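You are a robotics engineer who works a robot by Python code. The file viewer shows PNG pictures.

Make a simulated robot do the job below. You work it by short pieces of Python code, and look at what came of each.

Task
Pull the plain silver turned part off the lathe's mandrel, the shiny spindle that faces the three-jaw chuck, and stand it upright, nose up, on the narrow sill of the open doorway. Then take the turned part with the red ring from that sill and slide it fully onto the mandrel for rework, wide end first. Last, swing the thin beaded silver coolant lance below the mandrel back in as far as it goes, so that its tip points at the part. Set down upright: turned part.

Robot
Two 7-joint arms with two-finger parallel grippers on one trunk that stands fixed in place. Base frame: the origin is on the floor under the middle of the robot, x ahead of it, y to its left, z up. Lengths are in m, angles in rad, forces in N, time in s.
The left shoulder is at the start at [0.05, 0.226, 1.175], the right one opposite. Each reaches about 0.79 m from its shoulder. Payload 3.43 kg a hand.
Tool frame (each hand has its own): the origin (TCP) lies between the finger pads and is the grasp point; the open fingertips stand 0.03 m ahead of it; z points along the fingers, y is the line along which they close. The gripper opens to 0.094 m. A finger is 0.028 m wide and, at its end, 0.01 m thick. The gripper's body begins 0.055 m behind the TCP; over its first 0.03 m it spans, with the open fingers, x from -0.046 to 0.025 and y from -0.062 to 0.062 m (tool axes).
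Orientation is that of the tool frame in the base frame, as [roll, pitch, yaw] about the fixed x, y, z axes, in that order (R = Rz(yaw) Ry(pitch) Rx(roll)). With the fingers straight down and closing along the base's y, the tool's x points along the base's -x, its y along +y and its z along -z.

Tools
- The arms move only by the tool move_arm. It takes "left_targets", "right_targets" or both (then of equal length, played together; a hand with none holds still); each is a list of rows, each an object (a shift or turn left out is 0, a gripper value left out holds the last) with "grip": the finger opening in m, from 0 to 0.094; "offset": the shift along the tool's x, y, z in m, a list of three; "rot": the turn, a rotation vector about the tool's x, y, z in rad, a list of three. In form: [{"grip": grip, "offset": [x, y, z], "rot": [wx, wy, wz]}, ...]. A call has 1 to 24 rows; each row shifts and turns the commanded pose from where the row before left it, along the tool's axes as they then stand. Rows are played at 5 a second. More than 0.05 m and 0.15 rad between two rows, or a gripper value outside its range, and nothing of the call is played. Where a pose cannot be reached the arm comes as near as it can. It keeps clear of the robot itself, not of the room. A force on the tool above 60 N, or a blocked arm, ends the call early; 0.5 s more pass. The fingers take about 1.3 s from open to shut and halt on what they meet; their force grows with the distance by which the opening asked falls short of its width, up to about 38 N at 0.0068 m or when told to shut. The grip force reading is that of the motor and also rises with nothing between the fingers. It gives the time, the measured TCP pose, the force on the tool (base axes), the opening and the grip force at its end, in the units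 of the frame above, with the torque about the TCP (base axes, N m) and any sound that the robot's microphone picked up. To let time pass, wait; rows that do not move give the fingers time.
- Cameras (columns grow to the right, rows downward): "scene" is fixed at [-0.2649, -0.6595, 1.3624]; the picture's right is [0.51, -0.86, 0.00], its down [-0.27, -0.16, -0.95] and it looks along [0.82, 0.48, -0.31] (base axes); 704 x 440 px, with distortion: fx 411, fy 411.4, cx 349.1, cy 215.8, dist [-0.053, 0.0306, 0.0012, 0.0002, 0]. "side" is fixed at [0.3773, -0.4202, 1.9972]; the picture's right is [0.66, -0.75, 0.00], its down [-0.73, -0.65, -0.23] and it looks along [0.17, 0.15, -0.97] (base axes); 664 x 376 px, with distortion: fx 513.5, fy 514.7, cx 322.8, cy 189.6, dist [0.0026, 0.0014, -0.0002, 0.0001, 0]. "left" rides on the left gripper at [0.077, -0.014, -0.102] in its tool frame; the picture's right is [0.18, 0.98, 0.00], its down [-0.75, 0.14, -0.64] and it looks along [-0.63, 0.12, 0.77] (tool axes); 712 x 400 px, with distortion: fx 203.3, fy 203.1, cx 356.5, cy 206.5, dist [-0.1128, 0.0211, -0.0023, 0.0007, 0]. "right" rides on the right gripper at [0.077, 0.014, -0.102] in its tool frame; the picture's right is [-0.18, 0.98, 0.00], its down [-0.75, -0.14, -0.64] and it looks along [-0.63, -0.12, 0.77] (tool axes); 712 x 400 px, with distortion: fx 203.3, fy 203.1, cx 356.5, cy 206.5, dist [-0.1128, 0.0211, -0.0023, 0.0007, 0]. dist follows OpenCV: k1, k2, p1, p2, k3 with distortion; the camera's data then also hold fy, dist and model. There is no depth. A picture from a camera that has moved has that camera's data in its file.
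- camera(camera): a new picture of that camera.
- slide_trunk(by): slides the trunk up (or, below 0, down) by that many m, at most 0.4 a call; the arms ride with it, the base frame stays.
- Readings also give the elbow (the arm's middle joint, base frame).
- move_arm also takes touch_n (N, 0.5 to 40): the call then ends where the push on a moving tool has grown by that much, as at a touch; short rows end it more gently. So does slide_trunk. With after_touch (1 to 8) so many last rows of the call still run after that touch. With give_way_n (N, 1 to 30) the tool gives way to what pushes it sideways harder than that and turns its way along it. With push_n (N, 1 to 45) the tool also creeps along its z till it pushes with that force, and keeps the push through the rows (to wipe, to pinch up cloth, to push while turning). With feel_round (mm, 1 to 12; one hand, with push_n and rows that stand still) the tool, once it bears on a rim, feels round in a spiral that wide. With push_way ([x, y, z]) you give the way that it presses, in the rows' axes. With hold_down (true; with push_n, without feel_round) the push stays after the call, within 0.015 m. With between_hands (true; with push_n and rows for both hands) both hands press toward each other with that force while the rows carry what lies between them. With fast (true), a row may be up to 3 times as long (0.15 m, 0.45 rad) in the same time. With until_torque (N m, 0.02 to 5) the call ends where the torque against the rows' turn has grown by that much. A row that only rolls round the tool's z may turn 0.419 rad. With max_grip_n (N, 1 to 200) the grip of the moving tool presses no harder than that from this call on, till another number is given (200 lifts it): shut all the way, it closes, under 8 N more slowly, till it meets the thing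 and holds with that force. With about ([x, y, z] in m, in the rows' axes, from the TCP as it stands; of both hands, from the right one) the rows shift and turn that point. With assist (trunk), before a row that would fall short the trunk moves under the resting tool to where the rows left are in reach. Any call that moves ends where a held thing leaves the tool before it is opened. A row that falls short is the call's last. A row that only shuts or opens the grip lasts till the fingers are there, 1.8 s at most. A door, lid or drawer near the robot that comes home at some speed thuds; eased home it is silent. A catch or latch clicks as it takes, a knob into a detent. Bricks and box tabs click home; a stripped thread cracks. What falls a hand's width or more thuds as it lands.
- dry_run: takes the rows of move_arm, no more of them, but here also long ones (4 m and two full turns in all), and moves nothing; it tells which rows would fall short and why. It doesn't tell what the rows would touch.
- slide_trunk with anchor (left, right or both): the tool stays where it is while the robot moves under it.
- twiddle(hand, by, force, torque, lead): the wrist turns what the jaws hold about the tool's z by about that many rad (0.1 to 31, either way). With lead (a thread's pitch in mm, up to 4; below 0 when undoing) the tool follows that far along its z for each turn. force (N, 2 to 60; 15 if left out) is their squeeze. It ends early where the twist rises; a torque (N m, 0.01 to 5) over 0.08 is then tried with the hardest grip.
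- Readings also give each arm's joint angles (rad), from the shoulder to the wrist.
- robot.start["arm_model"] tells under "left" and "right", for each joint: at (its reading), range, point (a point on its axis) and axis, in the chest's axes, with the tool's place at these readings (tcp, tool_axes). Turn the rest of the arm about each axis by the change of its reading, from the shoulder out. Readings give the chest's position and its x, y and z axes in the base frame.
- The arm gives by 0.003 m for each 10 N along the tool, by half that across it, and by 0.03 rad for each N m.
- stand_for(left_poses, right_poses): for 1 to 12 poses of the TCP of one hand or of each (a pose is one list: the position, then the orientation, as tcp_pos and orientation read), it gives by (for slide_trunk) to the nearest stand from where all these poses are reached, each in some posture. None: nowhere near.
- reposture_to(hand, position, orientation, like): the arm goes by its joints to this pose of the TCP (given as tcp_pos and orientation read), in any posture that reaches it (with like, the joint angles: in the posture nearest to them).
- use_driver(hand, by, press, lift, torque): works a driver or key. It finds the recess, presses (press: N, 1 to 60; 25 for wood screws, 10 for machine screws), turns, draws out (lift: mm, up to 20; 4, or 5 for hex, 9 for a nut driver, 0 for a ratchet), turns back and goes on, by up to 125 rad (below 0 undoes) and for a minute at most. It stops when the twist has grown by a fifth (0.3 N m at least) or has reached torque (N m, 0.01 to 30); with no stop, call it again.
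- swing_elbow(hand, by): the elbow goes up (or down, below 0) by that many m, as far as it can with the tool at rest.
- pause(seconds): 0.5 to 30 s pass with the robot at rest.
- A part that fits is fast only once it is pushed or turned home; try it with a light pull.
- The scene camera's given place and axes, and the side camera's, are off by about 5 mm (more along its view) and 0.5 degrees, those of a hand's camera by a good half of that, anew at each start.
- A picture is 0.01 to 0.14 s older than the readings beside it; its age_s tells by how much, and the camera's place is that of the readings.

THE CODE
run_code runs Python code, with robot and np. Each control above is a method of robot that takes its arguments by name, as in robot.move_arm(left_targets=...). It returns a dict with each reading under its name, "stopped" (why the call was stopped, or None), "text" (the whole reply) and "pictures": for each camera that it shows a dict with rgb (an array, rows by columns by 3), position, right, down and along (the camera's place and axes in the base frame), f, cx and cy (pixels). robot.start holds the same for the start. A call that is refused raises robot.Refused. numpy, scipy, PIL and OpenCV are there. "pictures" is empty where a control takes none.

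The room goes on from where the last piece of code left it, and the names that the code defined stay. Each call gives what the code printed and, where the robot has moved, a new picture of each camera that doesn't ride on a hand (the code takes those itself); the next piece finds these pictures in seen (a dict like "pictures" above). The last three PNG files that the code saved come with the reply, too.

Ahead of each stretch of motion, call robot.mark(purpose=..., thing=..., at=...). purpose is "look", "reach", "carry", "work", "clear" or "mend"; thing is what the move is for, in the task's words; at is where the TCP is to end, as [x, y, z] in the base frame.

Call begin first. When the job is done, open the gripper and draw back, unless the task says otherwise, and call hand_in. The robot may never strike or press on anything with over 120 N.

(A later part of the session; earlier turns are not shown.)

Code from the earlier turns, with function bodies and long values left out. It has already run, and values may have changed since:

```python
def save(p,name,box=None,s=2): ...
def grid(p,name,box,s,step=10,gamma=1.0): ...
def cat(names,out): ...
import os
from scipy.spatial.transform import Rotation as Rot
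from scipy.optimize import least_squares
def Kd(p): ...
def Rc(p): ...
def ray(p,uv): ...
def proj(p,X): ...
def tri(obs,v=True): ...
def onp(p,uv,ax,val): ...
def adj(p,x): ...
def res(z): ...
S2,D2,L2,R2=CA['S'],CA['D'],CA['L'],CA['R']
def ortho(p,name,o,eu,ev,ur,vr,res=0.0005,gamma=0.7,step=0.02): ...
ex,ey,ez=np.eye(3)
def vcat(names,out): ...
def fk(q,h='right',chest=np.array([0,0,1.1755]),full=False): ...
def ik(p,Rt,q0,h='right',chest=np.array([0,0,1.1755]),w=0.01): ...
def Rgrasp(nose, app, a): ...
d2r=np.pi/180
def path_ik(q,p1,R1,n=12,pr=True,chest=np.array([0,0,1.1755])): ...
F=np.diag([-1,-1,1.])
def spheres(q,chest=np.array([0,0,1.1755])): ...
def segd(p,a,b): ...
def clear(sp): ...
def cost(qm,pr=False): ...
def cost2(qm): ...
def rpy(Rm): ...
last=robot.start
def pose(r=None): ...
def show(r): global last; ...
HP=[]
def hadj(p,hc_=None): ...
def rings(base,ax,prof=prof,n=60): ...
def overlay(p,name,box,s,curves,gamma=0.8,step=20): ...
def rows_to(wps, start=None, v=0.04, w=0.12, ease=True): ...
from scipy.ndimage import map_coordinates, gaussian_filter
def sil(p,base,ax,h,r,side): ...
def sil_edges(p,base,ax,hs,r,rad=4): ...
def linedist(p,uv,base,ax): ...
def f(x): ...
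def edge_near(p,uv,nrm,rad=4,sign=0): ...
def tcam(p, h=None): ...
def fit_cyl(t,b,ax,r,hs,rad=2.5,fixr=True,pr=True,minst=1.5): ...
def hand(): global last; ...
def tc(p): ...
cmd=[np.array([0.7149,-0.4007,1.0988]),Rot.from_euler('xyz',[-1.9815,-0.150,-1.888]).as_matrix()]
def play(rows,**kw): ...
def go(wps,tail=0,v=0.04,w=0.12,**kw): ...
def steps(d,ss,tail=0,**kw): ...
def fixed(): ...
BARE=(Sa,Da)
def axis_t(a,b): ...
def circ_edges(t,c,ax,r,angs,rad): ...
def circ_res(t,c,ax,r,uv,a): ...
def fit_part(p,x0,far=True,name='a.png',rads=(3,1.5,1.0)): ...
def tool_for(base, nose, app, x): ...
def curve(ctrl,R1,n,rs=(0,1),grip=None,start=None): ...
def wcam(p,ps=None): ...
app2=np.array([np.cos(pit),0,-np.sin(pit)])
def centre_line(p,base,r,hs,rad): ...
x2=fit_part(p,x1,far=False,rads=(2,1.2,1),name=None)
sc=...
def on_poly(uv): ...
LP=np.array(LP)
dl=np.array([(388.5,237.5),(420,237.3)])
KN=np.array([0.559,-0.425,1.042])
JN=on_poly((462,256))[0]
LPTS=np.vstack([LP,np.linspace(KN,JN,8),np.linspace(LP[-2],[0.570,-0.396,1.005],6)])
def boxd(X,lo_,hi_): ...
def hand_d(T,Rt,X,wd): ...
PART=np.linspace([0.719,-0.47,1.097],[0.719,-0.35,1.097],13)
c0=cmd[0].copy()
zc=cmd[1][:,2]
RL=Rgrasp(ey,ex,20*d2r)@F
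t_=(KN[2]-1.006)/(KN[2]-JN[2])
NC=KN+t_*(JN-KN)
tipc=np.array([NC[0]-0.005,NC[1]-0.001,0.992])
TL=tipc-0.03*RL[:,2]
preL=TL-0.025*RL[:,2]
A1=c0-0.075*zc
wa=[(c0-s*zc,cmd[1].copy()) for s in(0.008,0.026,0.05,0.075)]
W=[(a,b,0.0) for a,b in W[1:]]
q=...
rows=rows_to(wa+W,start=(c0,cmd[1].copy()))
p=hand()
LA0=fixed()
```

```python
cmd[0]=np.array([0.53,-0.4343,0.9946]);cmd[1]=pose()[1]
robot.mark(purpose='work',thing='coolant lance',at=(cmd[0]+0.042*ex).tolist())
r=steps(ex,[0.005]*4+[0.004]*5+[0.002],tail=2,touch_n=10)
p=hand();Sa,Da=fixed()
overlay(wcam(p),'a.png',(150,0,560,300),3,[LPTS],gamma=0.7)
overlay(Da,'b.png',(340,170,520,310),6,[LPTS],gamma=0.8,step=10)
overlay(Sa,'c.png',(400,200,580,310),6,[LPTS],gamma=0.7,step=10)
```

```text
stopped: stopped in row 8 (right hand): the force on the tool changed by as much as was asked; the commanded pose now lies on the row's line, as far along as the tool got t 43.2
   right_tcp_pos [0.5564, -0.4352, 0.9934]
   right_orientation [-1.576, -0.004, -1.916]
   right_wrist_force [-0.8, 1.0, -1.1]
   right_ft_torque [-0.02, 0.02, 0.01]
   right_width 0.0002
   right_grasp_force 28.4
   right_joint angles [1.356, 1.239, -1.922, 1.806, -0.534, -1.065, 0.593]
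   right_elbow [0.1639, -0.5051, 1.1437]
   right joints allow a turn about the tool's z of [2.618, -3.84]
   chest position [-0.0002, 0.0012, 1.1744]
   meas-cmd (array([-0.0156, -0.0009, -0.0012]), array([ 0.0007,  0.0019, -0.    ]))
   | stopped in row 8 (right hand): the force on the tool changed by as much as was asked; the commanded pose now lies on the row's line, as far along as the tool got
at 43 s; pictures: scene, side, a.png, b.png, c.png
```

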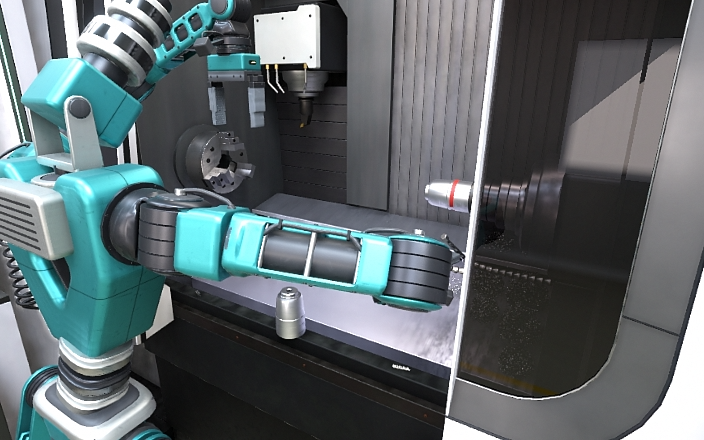

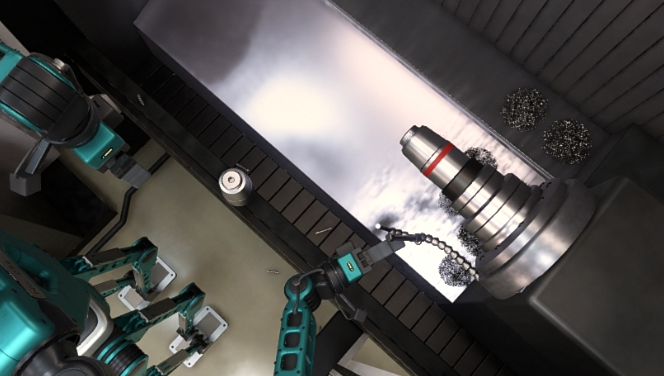

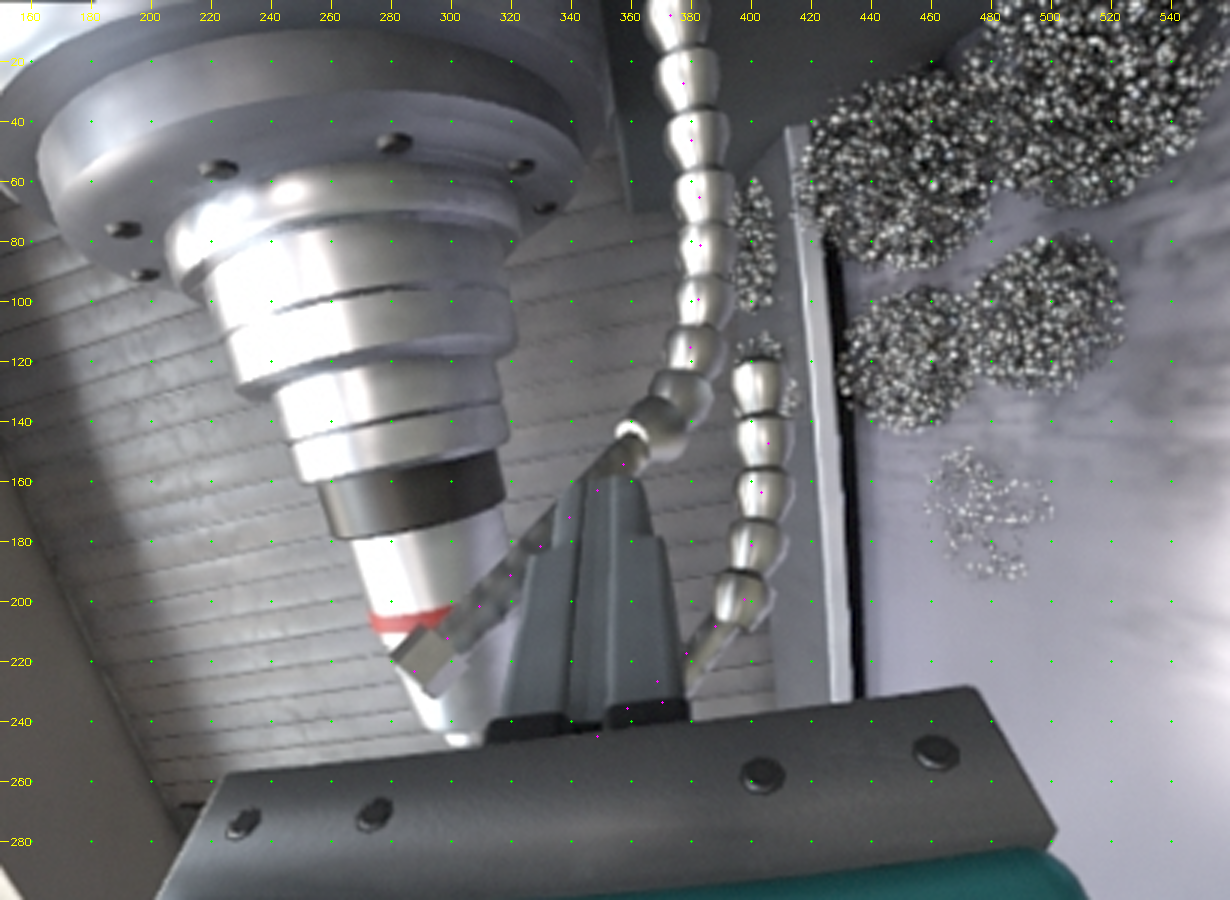

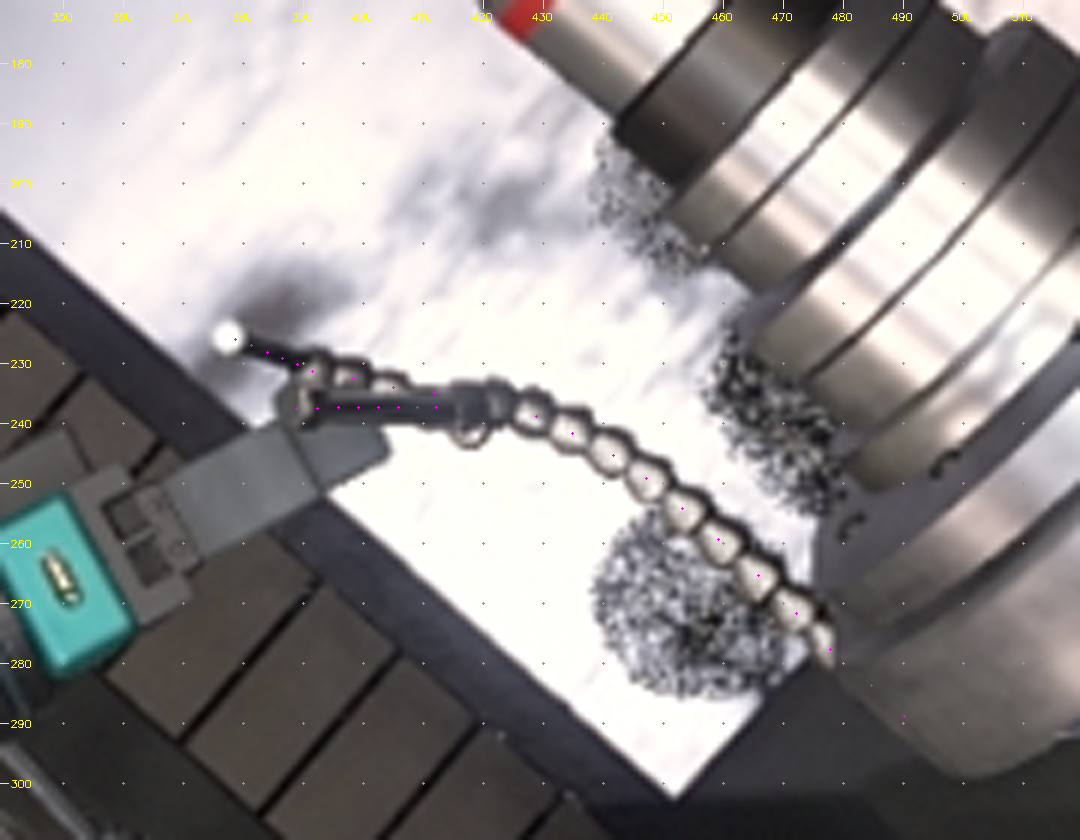

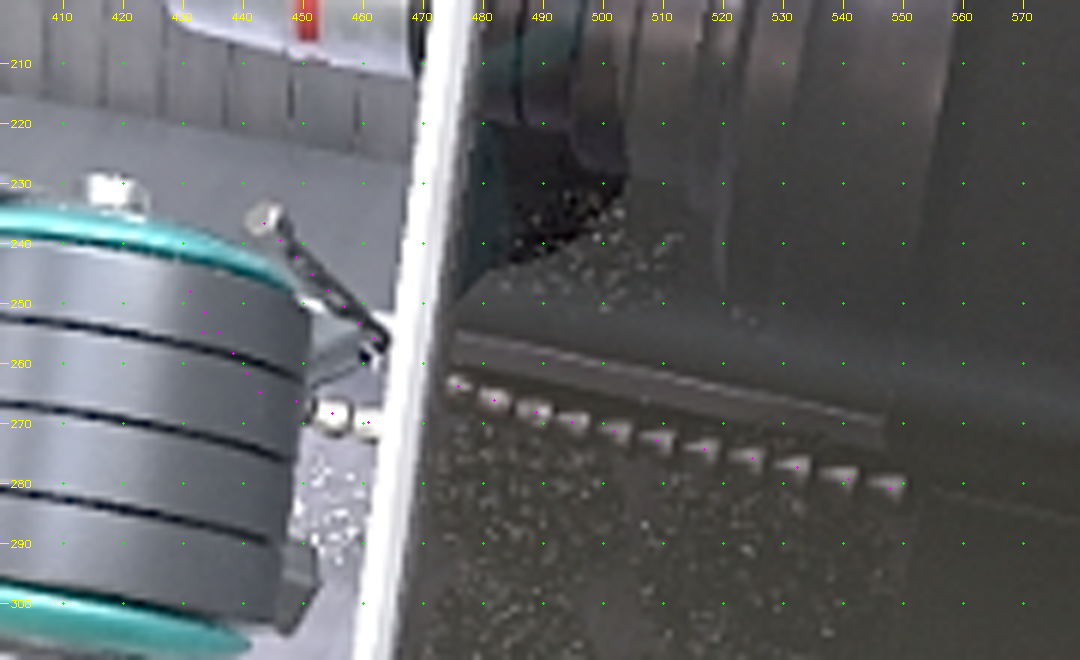

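```python
def shift(a,b,c,h):
    A=np.asarray(a['rgb'],float).mean(2);B_=np.asarray(b['rgb'],float).mean(2)
    yy,xx=np.mgrid[c[1]-h[1]:c[1]+h[1]+1,c[0]-h[0]:c[0]+h[0]+1];t=A[yy,xx].ravel()
    x0,y0=c[0]-h[0]-8,c[1]-h[1]-8;Bc=B_[y0:c[1]+h[1]+9,x0:c[0]+h[0]+9]
    f=lambda x:x[2]*map_coordinates(Bc,[yy.ravel()-y0+x[1],xx.ravel()-x0+x[0]],order=3)+x[3]-t
    return least_squares(f,[0.01,0.01,1,0],loss='soft_l1',f_scale=8).x[:2]
for c,h in [((396,228),(7,3)),((420,236),(6,5)),((440,245),(8,7)),((456,254),(6,6)),((470,268),(5,5)),((420,170),(8,8)),((525,110),(12,12))]:
    print('side',c,shift(LA0[1],Da,c,h),shift(D2,LA0[1],c,h))
for c,h in [((445,235),(4,3)),((458,268),(5,4)),((484,266),(9,4)),((510,273),(10,4)),((540,279),(10,4)),((450,192),(20,10))]:
    print('scene',c,shift(LA0[0],Sa,c,h),shift(S2,Sa,c,h))
for i,pp in enumerate([D2,BARE[1],LA0[1],Da]): grid(pp,f't{i}.png',(365,212,435,252),9)
cat(['t0.png','t1.png'],'t4.png');cat(['t2.png','t3.png'],'t5.png');vcat(['t4.png','t5.png'],'a.png')
for i in range(6): os.remove(f't{i}.png')
pl=robot.camera(camera='left')['pictures']['left'];grid(pl,'b.png',(100,140,240,220),9,gamma=0.7)
print([i for i,h in enumerate(HP) if abs(h['pose'][0][2]-0.8056)<0.002])
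grid(HP[7],'c.png',(30,260,230,370),6,gamma=0.6)
```

```text
side (396, 228) [0.1026 0.0458] [ 0.0257 -0.0765]
side (420, 236) [ 0.0211 -0.0056] [-0.0143 -0.0088]
side (440, 245) [-0.0116  0.0016] [0.0122 0.004 ]
side (456, 254) [-0.0048 -0.0077] [-0.0031  0.0042]
side (470, 268) [-0.0124  0.0111] [0.0158 0.0028]
side (420, 170) [-0.0011 -0.0017] [0.2156 0.1213]
side (525, 110) [0.0004 0.0025] [0.0001 0.0039]
scene (445, 235) [ 0.0655 -0.4866] [ 0.0661 -0.4077]
scene (458, 268) [-0.0082 -0.1494] [ 0.0235 -0.2179]
scene (484, 266) [ 0.0061 -0.0096] [ 0.0239 -0.0213]
scene (510, 273) [0.0002 0.0234] [0.0049 0.0108]
scene (540, 279) [-0.0099  0.0048] [-0.001  -0.0077]
scene (450, 192) [ 0.0042 -0.008 ] [ 0.1421 -0.1525]
[7]
at 43 s; pictures: a.png, b.png, c.png
```

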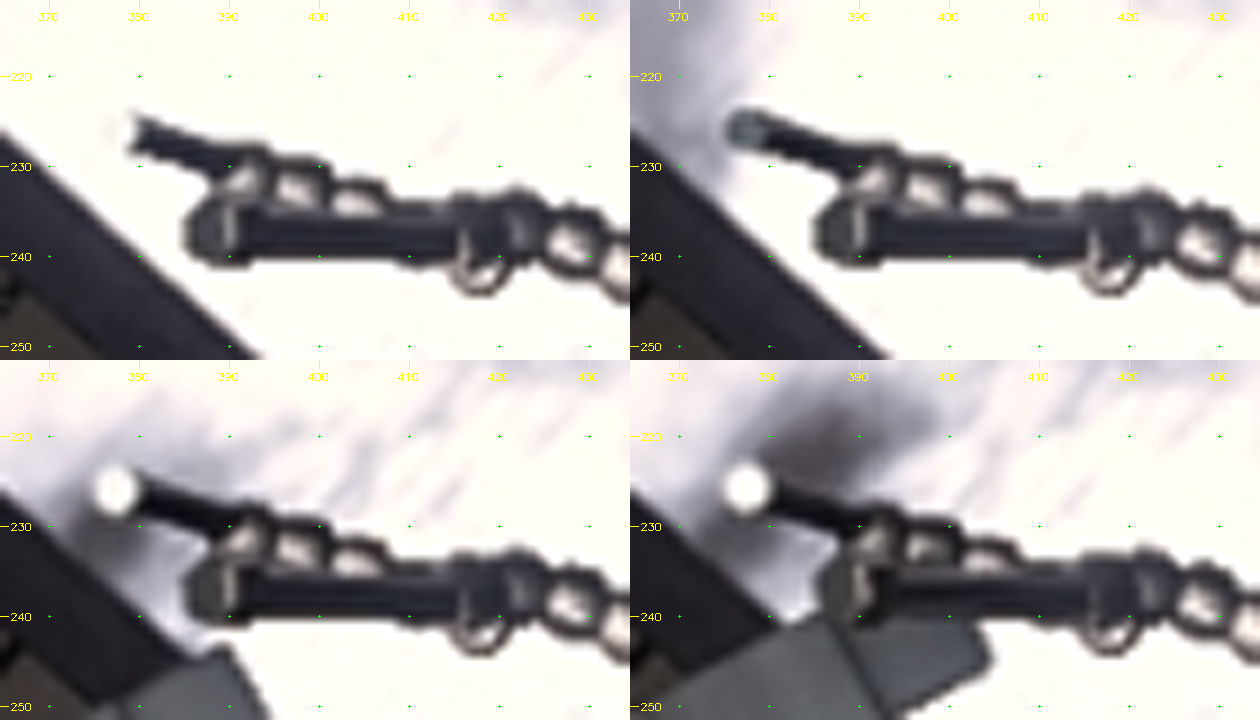

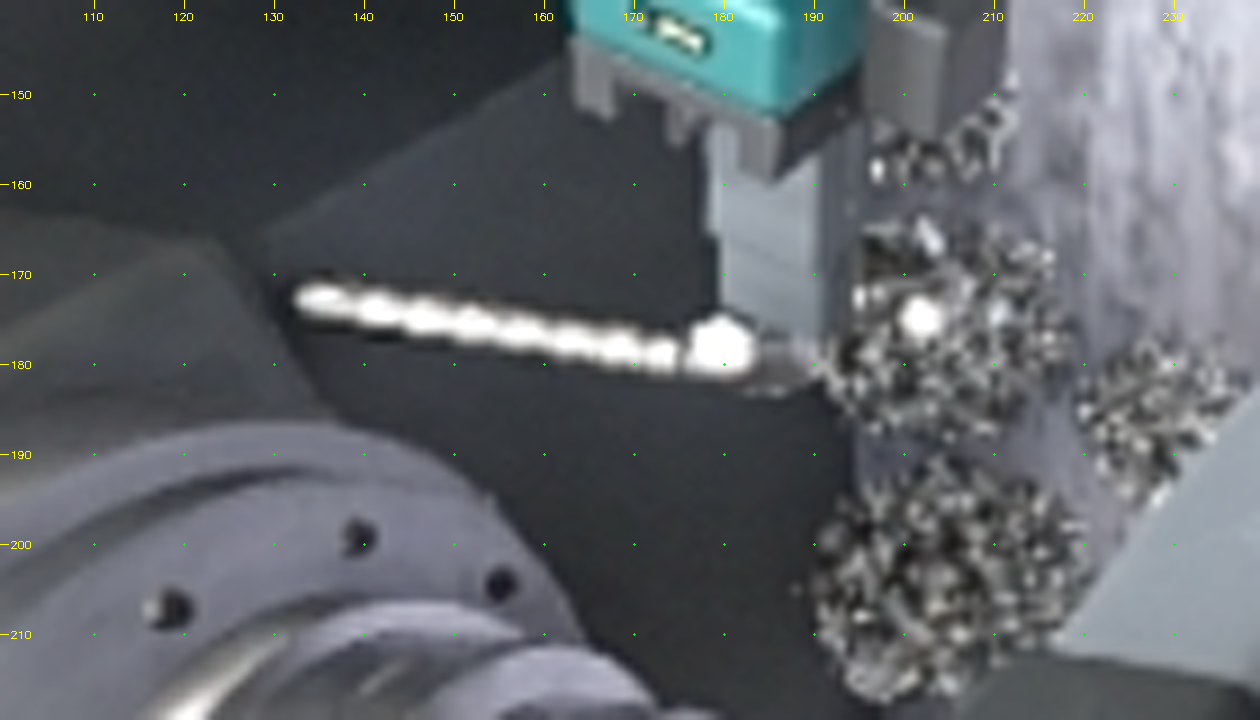

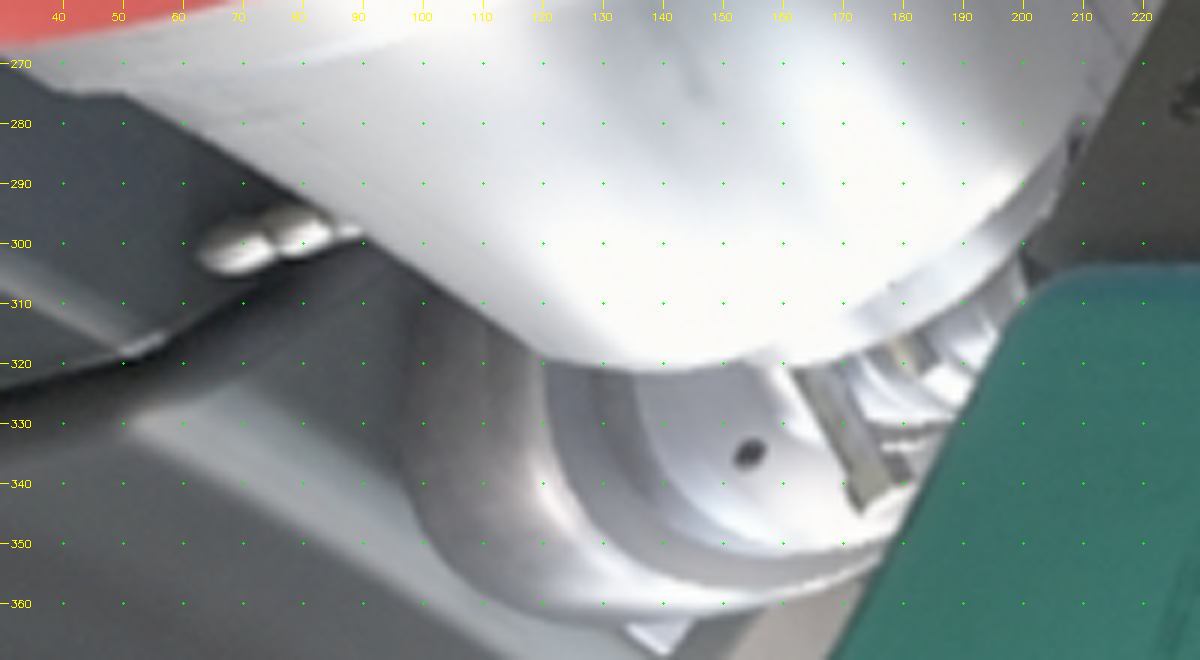

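```python
cmd[0]=np.array([0.5564,-0.4350,0.9938])
HX,HZ=0.630,0.9605
def lance_at(th):
    Rr=Rot.from_rotvec([0,th,0]).as_matrix();o=np.array([HX,0,HZ]);return (LPTS-o)@Rr.T+o
def push_pose(phi,rho=0.088):
    pit=np.interp(phi,[-50,30],[0,28])*d2r;yw=np.interp(phi,[-50,-10],[20,12])*d2r
    Rt=Rgrasp(ey,[np.cos(pit),0,-np.sin(pit)],yw)@F
    tip=np.array([HX+rho*np.sin(phi*d2r),np.interp(phi,[-50,10],[-0.432,-0.436]),HZ+rho*np.cos(phi*d2r)])
    return tip-0.03*Rt[:,2],Rt
q=np.array(last['right_joint angles'])
for phi in range(-50,51,10):
    T,Rt=push_pose(phi);X=lance_at((phi+47)*d2r);q,e=ik(T,Rt,q);sp,_,_=spheres(q)
    print(phi,T,'lower branch',hand_d(T,Rt,np.vstack([X[11:16],X[-6:]]),0).min().round(3),'part',(hand_d(T,Rt,PART,0).min()-0.0425).round(3),'cam',sp[4][0].round(3),'el',sp[0][0].round(2),round(e,4))
c0=cmd[0].copy();T1,R1=push_pose(-51)
wps=[(c0+(T1-c0)*s,R1) for s in(0.3,0.7,1.0)]+[push_pose(f) for f in np.arange(-48,-14,3.0)]
robot.mark(purpose='work',thing='coolant lance',at=push_pose(28)[0].tolist())
r=go(wps,touch_n=14)
p=hand();Sa,Da=fixed();save(p,'r.png')
X=lance_at(32*d2r)
overlay(wcam(p),'a.png',(150,0,560,300),3,[X],gamma=0.7)
overlay(Da,'b.png',(340,150,520,310),6,[X],gamma=0.8,step=10)
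overlay(Sa,'c.png',(400,180,580,310),6,[X],gamma=0.7,step=10)
```

```text
-50 [ 0.5344 -0.4217  1.0171] lower branch 0.02 part 0.122 cam [ 0.402 -0.464  1.003] el [ 0.15 -0.51  1.15] 0.0
-40 [ 0.545  -0.4234  1.0297] lower branch 0.02 part 0.108 cam [ 0.413 -0.47   1.024] el [ 0.14 -0.52  1.16] 0.0
-30 [ 0.5574 -0.4251  1.0402] lower branch 0.02 part 0.092 cam [ 0.427 -0.476  1.042] el [ 0.14 -0.52  1.16] 0.0
-20 [ 0.5713 -0.4267  1.0485] lower branch 0.02 part 0.077 cam [ 0.444 -0.483  1.058] el [ 0.14 -0.52  1.17] 0.0
-10 [ 0.5862 -0.4284  1.0543] lower branch 0.021 part 0.061 cam [ 0.461 -0.489  1.071] el [ 0.15 -0.51  1.17] 0.0
0 [ 0.602  -0.4291  1.0573] lower branch 0.02 part 0.046 cam [ 0.478 -0.489  1.082] el [ 0.16 -0.51  1.18] 0.0
10 [ 0.6179 -0.4298  1.0577] lower branch 0.02 part 0.032 cam [ 0.496 -0.49   1.089] el [ 0.18 -0.5   1.19] 0.0
20 [ 0.6334 -0.4298  1.0554] lower branch 0.019 part 0.022 cam [ 0.514 -0.49   1.095] el [ 0.2  -0.49  1.2 ] 0.0
30 [ 0.6481 -0.4298  1.0505] lower branch 0.018 part 0.017 cam [ 0.531 -0.49   1.097] el [ 0.21 -0.48  1.2 ] 0.0
40 [ 0.6607 -0.4298  1.0417] lower branch 0.015 part 0.018 cam [ 0.543 -0.49   1.088] el [ 0.22 -0.47  1.2 ] 0.0
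50 [ 0.6715 -0.4298  1.0308] lower branch 0.012 part 0.016 cam [ 0.554 -0.49   1.077] el [ 0.23 -0.47  1.19] 0.0
stopped: None t 47.4
   right_tcp_pos [0.5779, -0.4275, 1.05]
   right_orientation [-1.782, -0.048, -1.794]
   right_wrist_force [-4.8, 1.1, -2.1]
   right_ft_torque [-0.04, 0.05, 0.07]
   right_width 0.0002
   right_grasp_force 28.6
   right_joint angles [1.564, 1.318, -1.84, 1.855, -0.049, -0.761, 0.11]
   right_elbow [0.1448, -0.5151, 1.1716]
   right joints allow a turn about the tool's z of [3.142, -3.316]
   chest position [-0.0005, 0.0013, 1.1745]
   meas-cmd (array([-0.0008,  0.0001, -0.0017]), array([ 0.0004,  0.0027, -0.0014]))
at 47 s; pictures: scene, side, a.png, b.png, c.png
```

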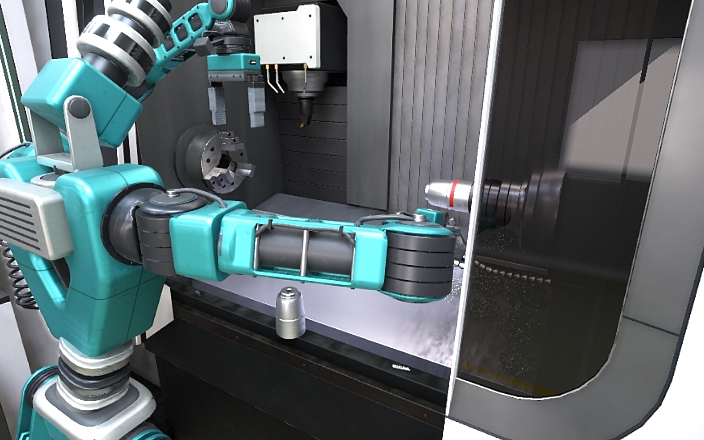

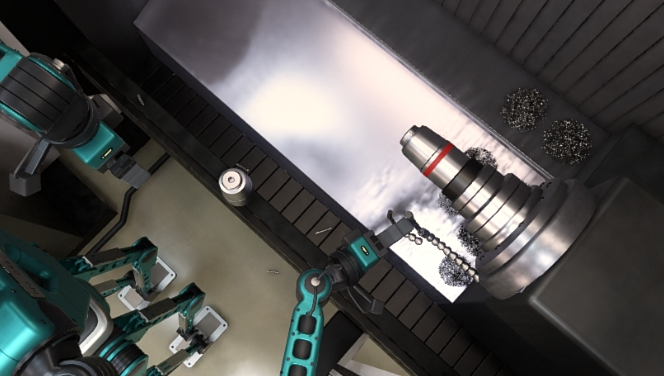

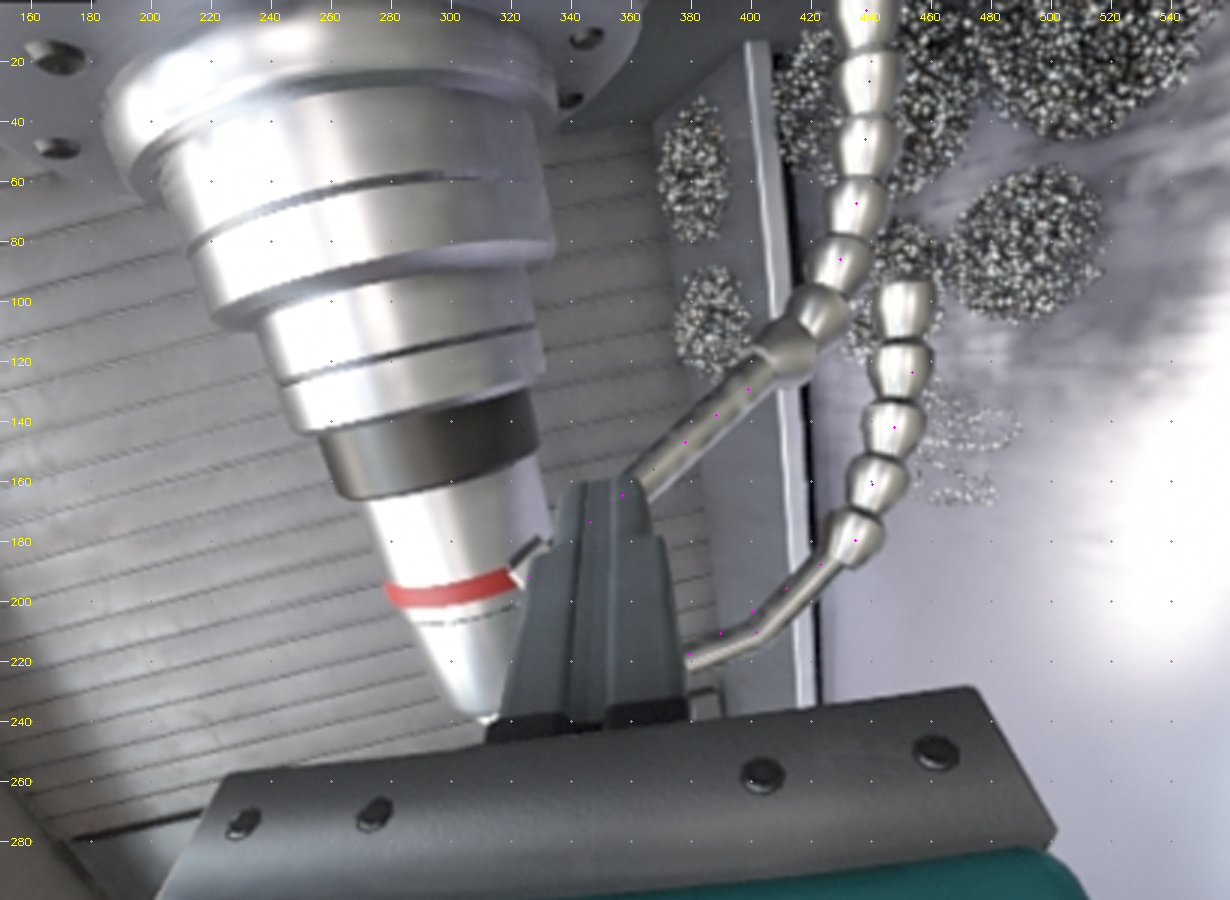

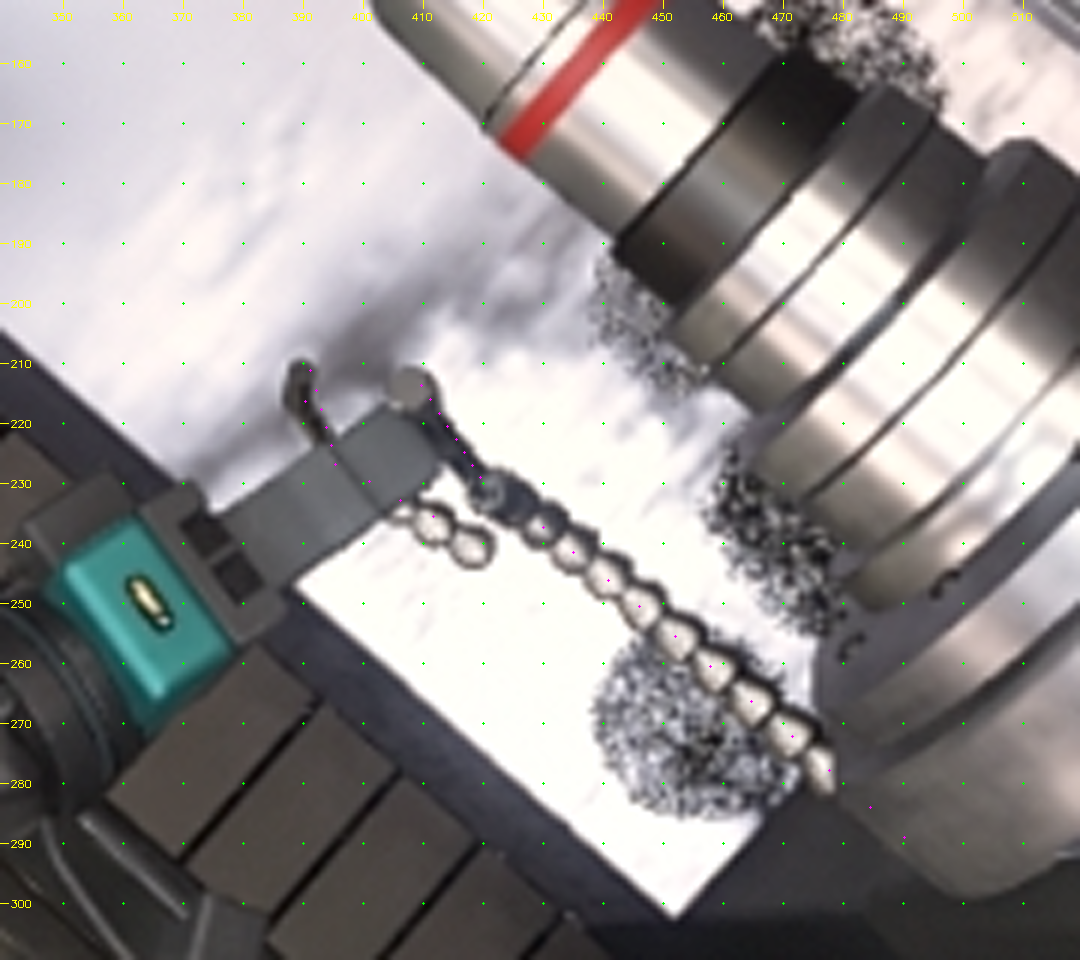

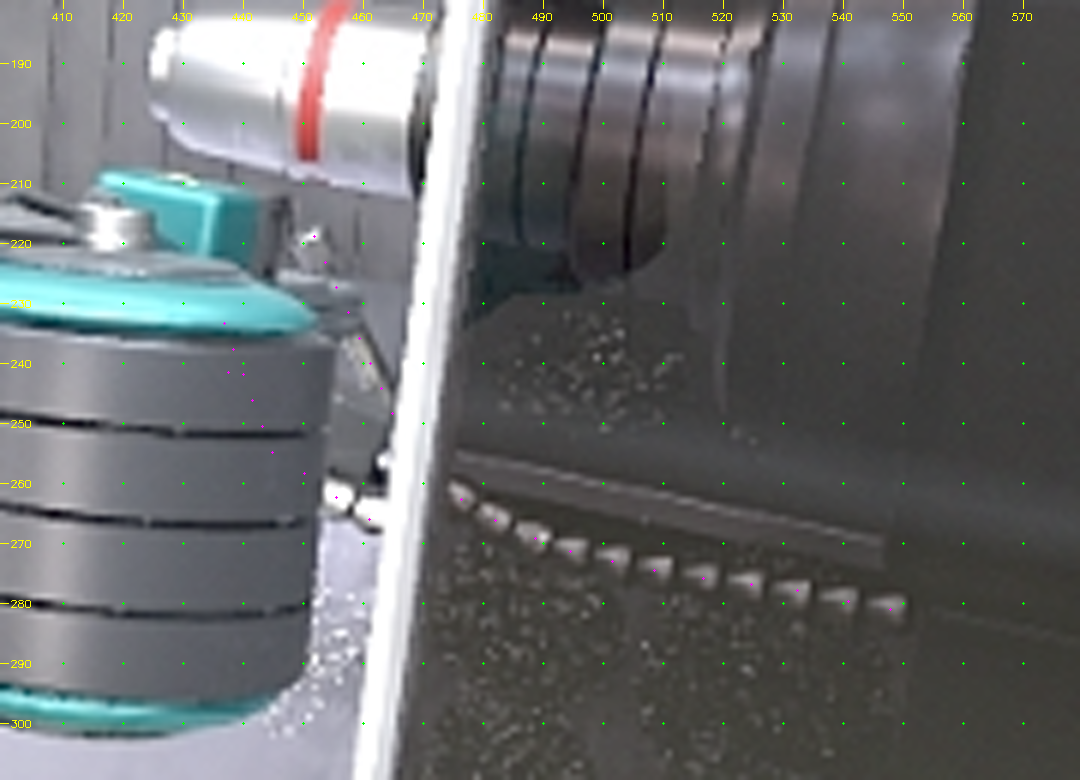

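```python
r=go([push_pose(f) for f in np.arange(-12,46,3.0)],touch_n=8)
T,Rt=pose();tip=T+0.03*Rt[:,2];phi=np.degrees(np.arctan2(tip[0]-HX,tip[2]-HZ));print('phi',phi,tip)
p=hand();Sa,Da=fixed()
X=lance_at((phi+47)*d2r)
overlay(wcam(p),'a.png',(150,0,560,300),3,[X],gamma=0.7)
overlay(Da,'b.png',(340,130,520,290),6,[X],gamma=0.8,step=10)
overlay(Sa,'c.png',(400,170,580,300),6,[X],gamma=0.7,step=10)
```

```text
stopped: stopped in row 10 (right hand): the force on the tool changed by as much as was asked; the commanded pose now lies on the row's line, as far along as the tool got t 49.8
   right_tcp_pos [0.6126, -0.4281, 1.0595]
   right_orientation [-1.932, -0.071, -1.758]
   right_wrist_force [-5.3, 2.9, -1.4]
   right_ft_torque [-0.02, 0.06, 0.09]
   right_width 0.0002
   right_grasp_force 28.2
   right_joint angles [1.724, 1.215, -1.92, 1.698, 0.347, -0.675, -0.195]
   right_elbow [0.1679, -0.5009, 1.1855]
   right joints allow a turn about the tool's z of [5.76, -3.142]
   chest position [-0.0006, 0.0013, 1.1742]
   meas-cmd (array([-0.0537,  0.0017,  0.023 ]), array([ 0.0044, -0.1209,  0.0083]))
   | stopped in row 10 (right hand): the force on the tool changed by as much as was asked; the commanded pose now lies on the row's line, as far along as the tool got
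phi 6.473863696177965 [ 0.64   -0.4341  1.0489]
at 50 s; pictures: scene, side, a.png, b.png, c.png
```

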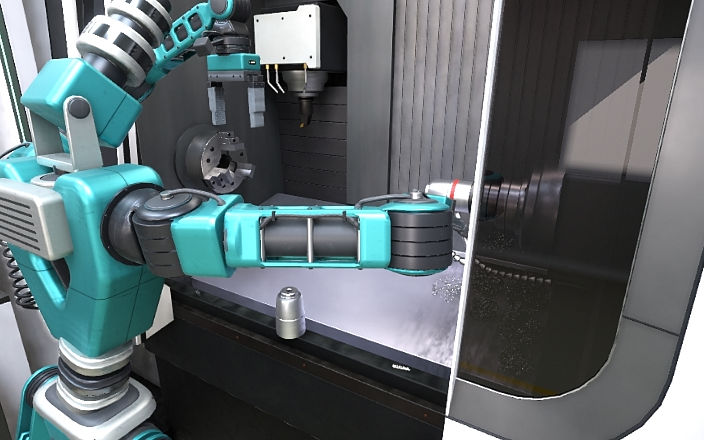

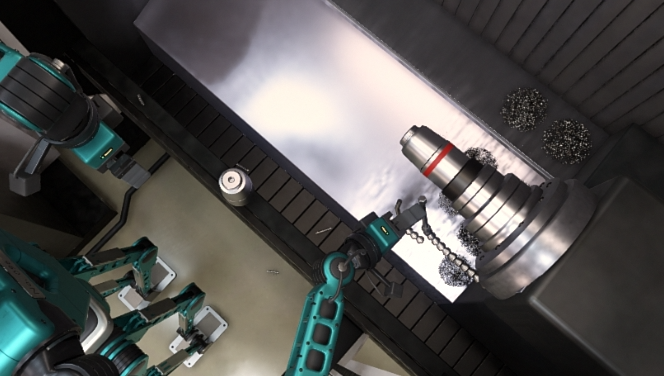

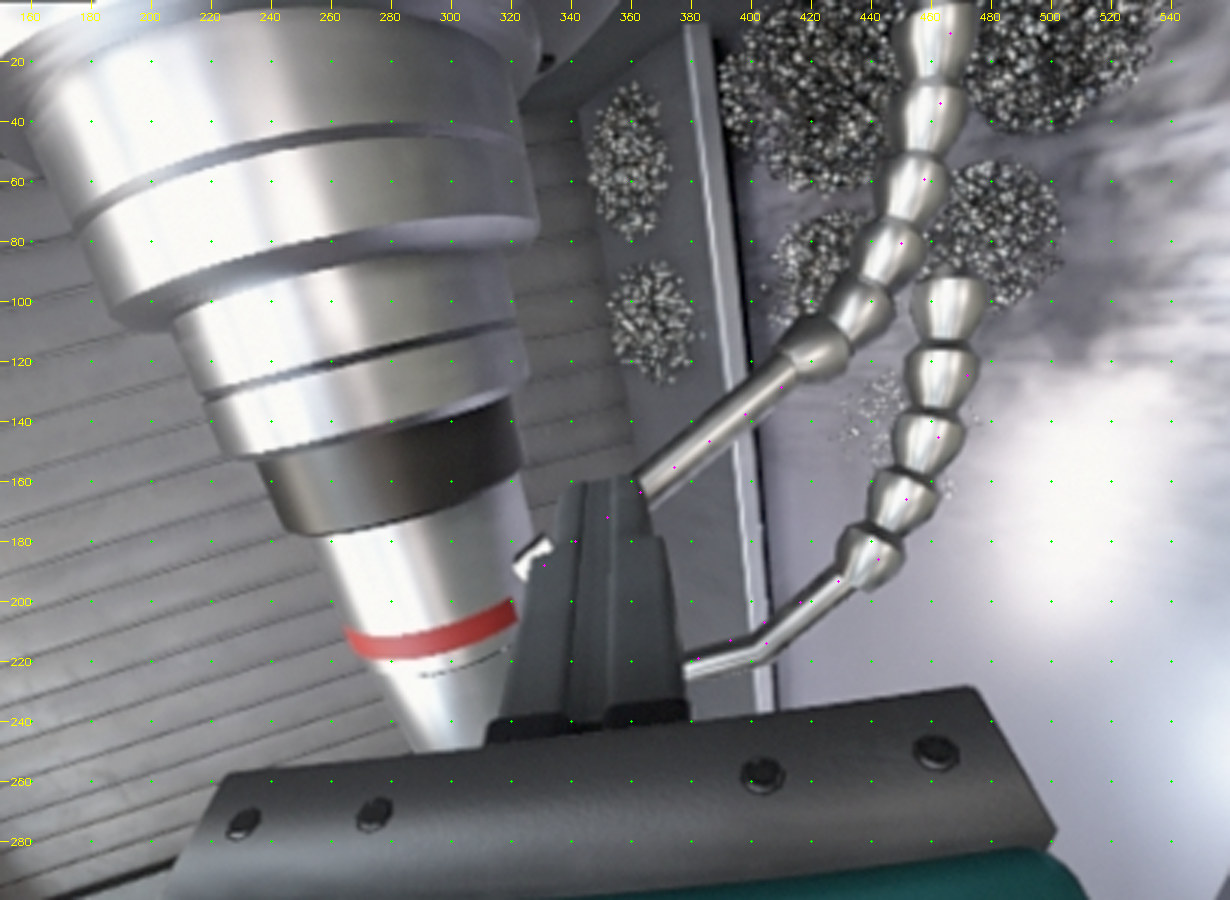

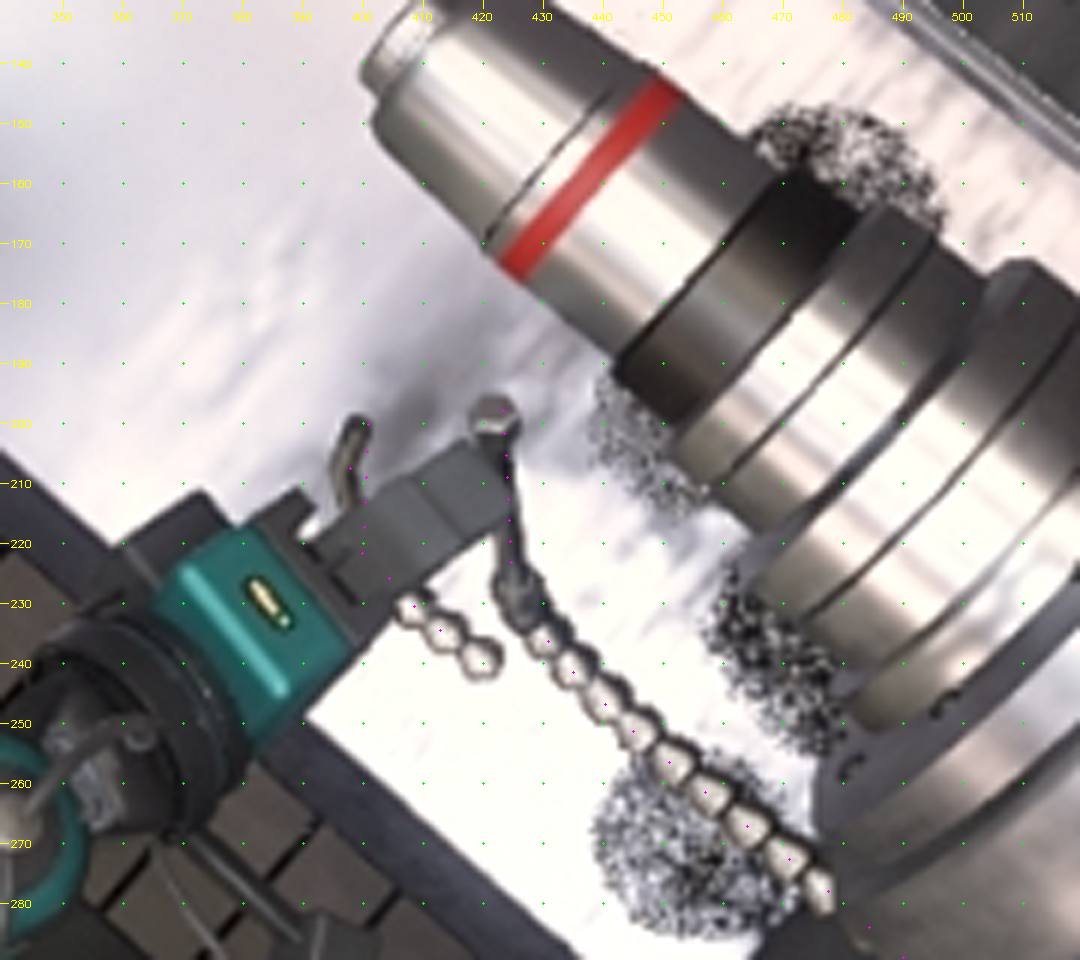

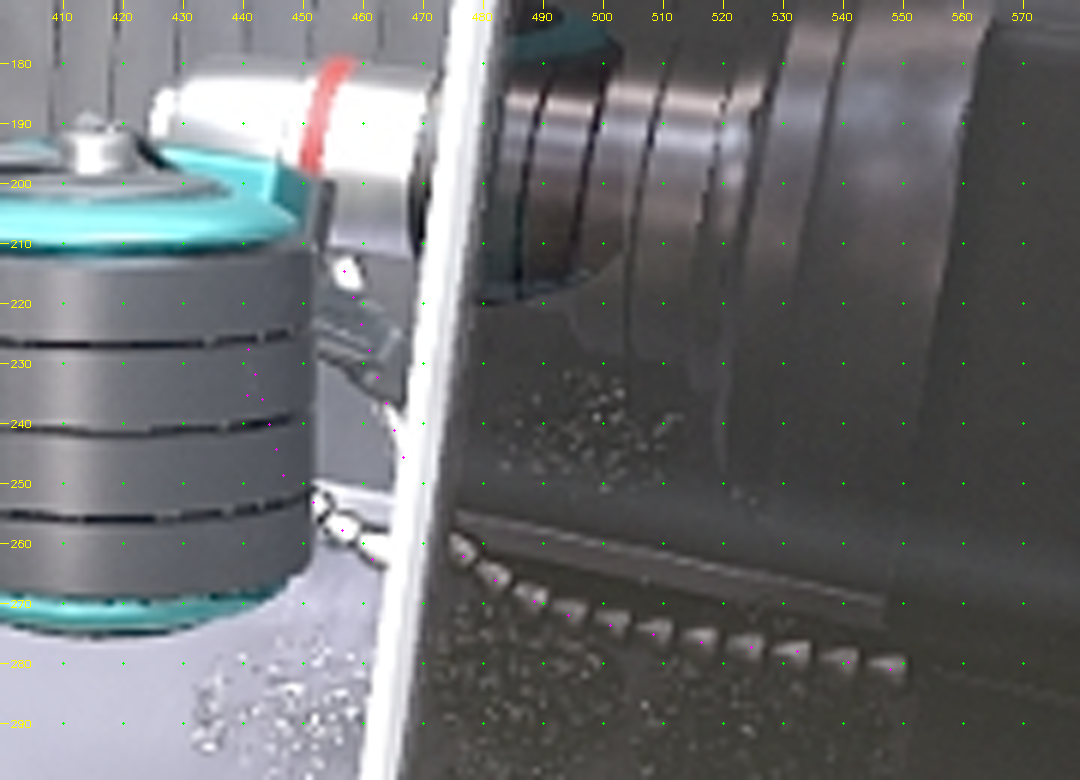

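```python
LB=(Sa,Da);cmd[0],cmd[1]=pose()
tg=np.array([np.cos(10*d2r),0,-np.sin(10*d2r)])
r=steps(tg,[0.0012,0.0012,0.001],tail=3,touch_n=16)
Sa,Da=fixed()
for c,h in [((422,198),(5,4)),((399,203),(5,6)),((415,237),(8,6))]: print('side',c,shift(LB[1],Da,c,h))
print(shift(LB[0],Sa,(457,214),(3,3)))
```

```text
stopped: None t 51.1
   right_tcp_pos [0.613, -0.4282, 1.0597]
   right_orientation [-1.939, -0.078, -1.757]
   right_wrist_force [-9.3, 4.4, -0.9]
   right_mean force [-9.59, 4.3, -0.67]
   right_ft_torque [0.01, 0.09, 0.15]
   right_width 0.0002
   right_grasp_force 28.7
   right_joint angles [1.728, 1.21, -1.922, 1.691, 0.363, -0.674, -0.211]
   right_elbow [0.1734, -0.5017, 1.1865]
   right joints allow a turn about the tool's z of [6.283, -3.142]
   chest position [-0.0014, 0.0018, 1.1743]
   meas-cmd (array([-0.0029, -0.0001,  0.0008]), array([-0.0056,  0.0082,  0.0005]))
side (422, 198) [-0.0018  0.0013]
side (399, 203) [-0.0113 -0.0222]
side (415, 237) [0.0056 0.0031]
[ 0.003  -0.0232]
at 51 s; pictures: scene, side
```

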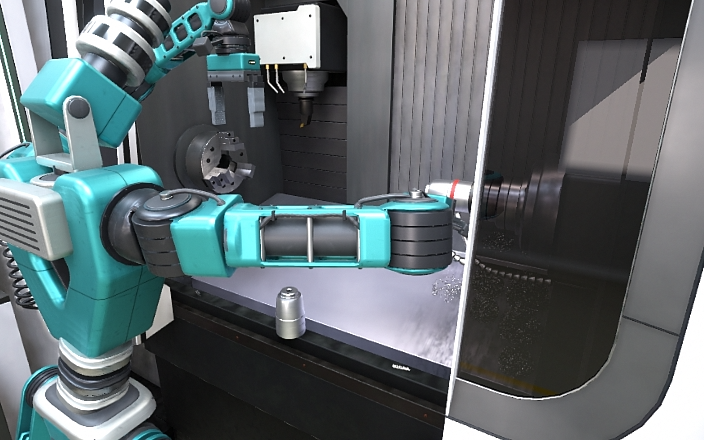

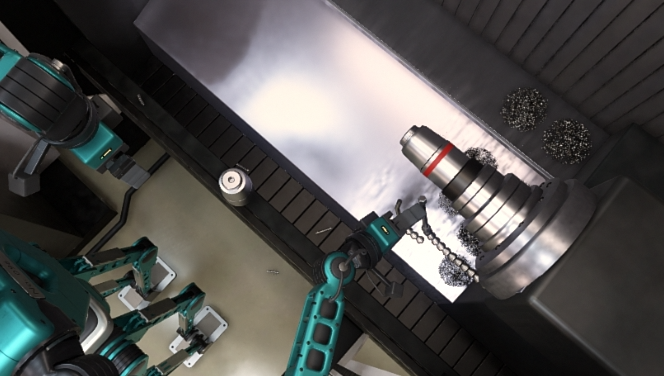

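```python
c0=cmd[0].copy();zc=cmd[1][:,2];END=np.array([0.49,-0.35,1.12])
rows,W=curve([c0-0.09*zc,END],cmd[1].copy(),8)
for row in rows[3:]: row['grip']=0.094
rows.append({'grip':0.094})
X=lance_at(53*d2r);q=np.array(last['right_joint angles'])
for T,Rt in W:
    q,e=ik(T,Rt,q);print(T,hand_d(T,Rt,X,0).min().round(3),hand_d(T,Rt,X,0.094).min().round(3),np.round(clear(spheres(q)[0]),3))
d=robot.dry_run(right_targets=rows)['text'];print(d)
if d.startswith('every'):
    robot.mark(purpose='clear',thing='coolant lance',at=END.tolist())
    r=play(rows)
    Sa,Da=fixed();p=hand()
    print('lance shift',shift(LB[1],Da,(423,197),(4,3)),'part nose vs original',shift(D2,Da,(408,135),(12,12)),'part since release',shift(LA0[1],Da,(408,135),(12,12)))
    print('silver top',end=' ');tri([(Sa,(289,290.5)),(Da,(230.7,178.7))])
    grid(Da,'a.png',(200,100,520,300),4,step=50,gamma=0.7);grid(Sa,'b.png',(240,150,580,360),4,step=50,gamma=0.7);save(p,'r.png')
```

```text
max step 0.02829326479869626 0.0
[ 0.6093 -0.4266  1.0615] 0.008 0.0 [0.023 0.25  0.327]
[ 0.5932 -0.4221  1.0679] 0.021 0.007 [0.023 0.24  0.328]
[ 0.5686 -0.4129  1.0784] 0.04 0.035 [0.023 0.223 0.329]
[ 0.5453 -0.4009  1.0891] 0.065 0.062 [0.024 0.205 0.32 ]
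[ 0.5239 -0.3859  1.0999] 0.091 0.088 [0.038 0.186 0.297]
[ 0.5048 -0.368   1.1106] 0.116 0.112 [0.056 0.165 0.27 ]
[ 0.4941 -0.3555  1.1173] 0.13 0.127 [0.068 0.152 0.254]
[ 0.49 -0.35  1.12] 0.136 0.133 [0.074 0.146 0.247]
every row is in reach
stopped: None t 53.1
   right_tcp_pos [0.4899, -0.3539, 1.1215]
   right_orientation [-1.944, -0.08, -1.764]
   right_wrist_force [-0.4, -0.1, 0.2]
   right_ft_torque [0.05, 0.0, -0.01]
   right_width 0.0941
   right_grasp_force 0.1
   right_joint angles [1.845, 1.429, -1.798, 2.293, 0.475, -1.124, -0.281]
   right_elbow [0.1134, -0.524, 1.1897]
   right joints allow a turn about the tool's z of [3.316, -2.793]
   chest position [-0.0012, -0.0005, 1.1739]
   meas-cmd (array([-0.0001, -0.0039,  0.0015]), array([-0.0066,  0.0135, -0.0069]))
lance shift [0.1384 0.2074] part nose vs original [0.7621 0.6048] part since release [ 0.001  -0.0034]
silver top [ 0.4564 -0.0719  0.8599] [array([-0.6, -0.1]), array([0.7, 0.1])]
at 53 s; pictures: scene, side, a.png, b.png, r.png
```

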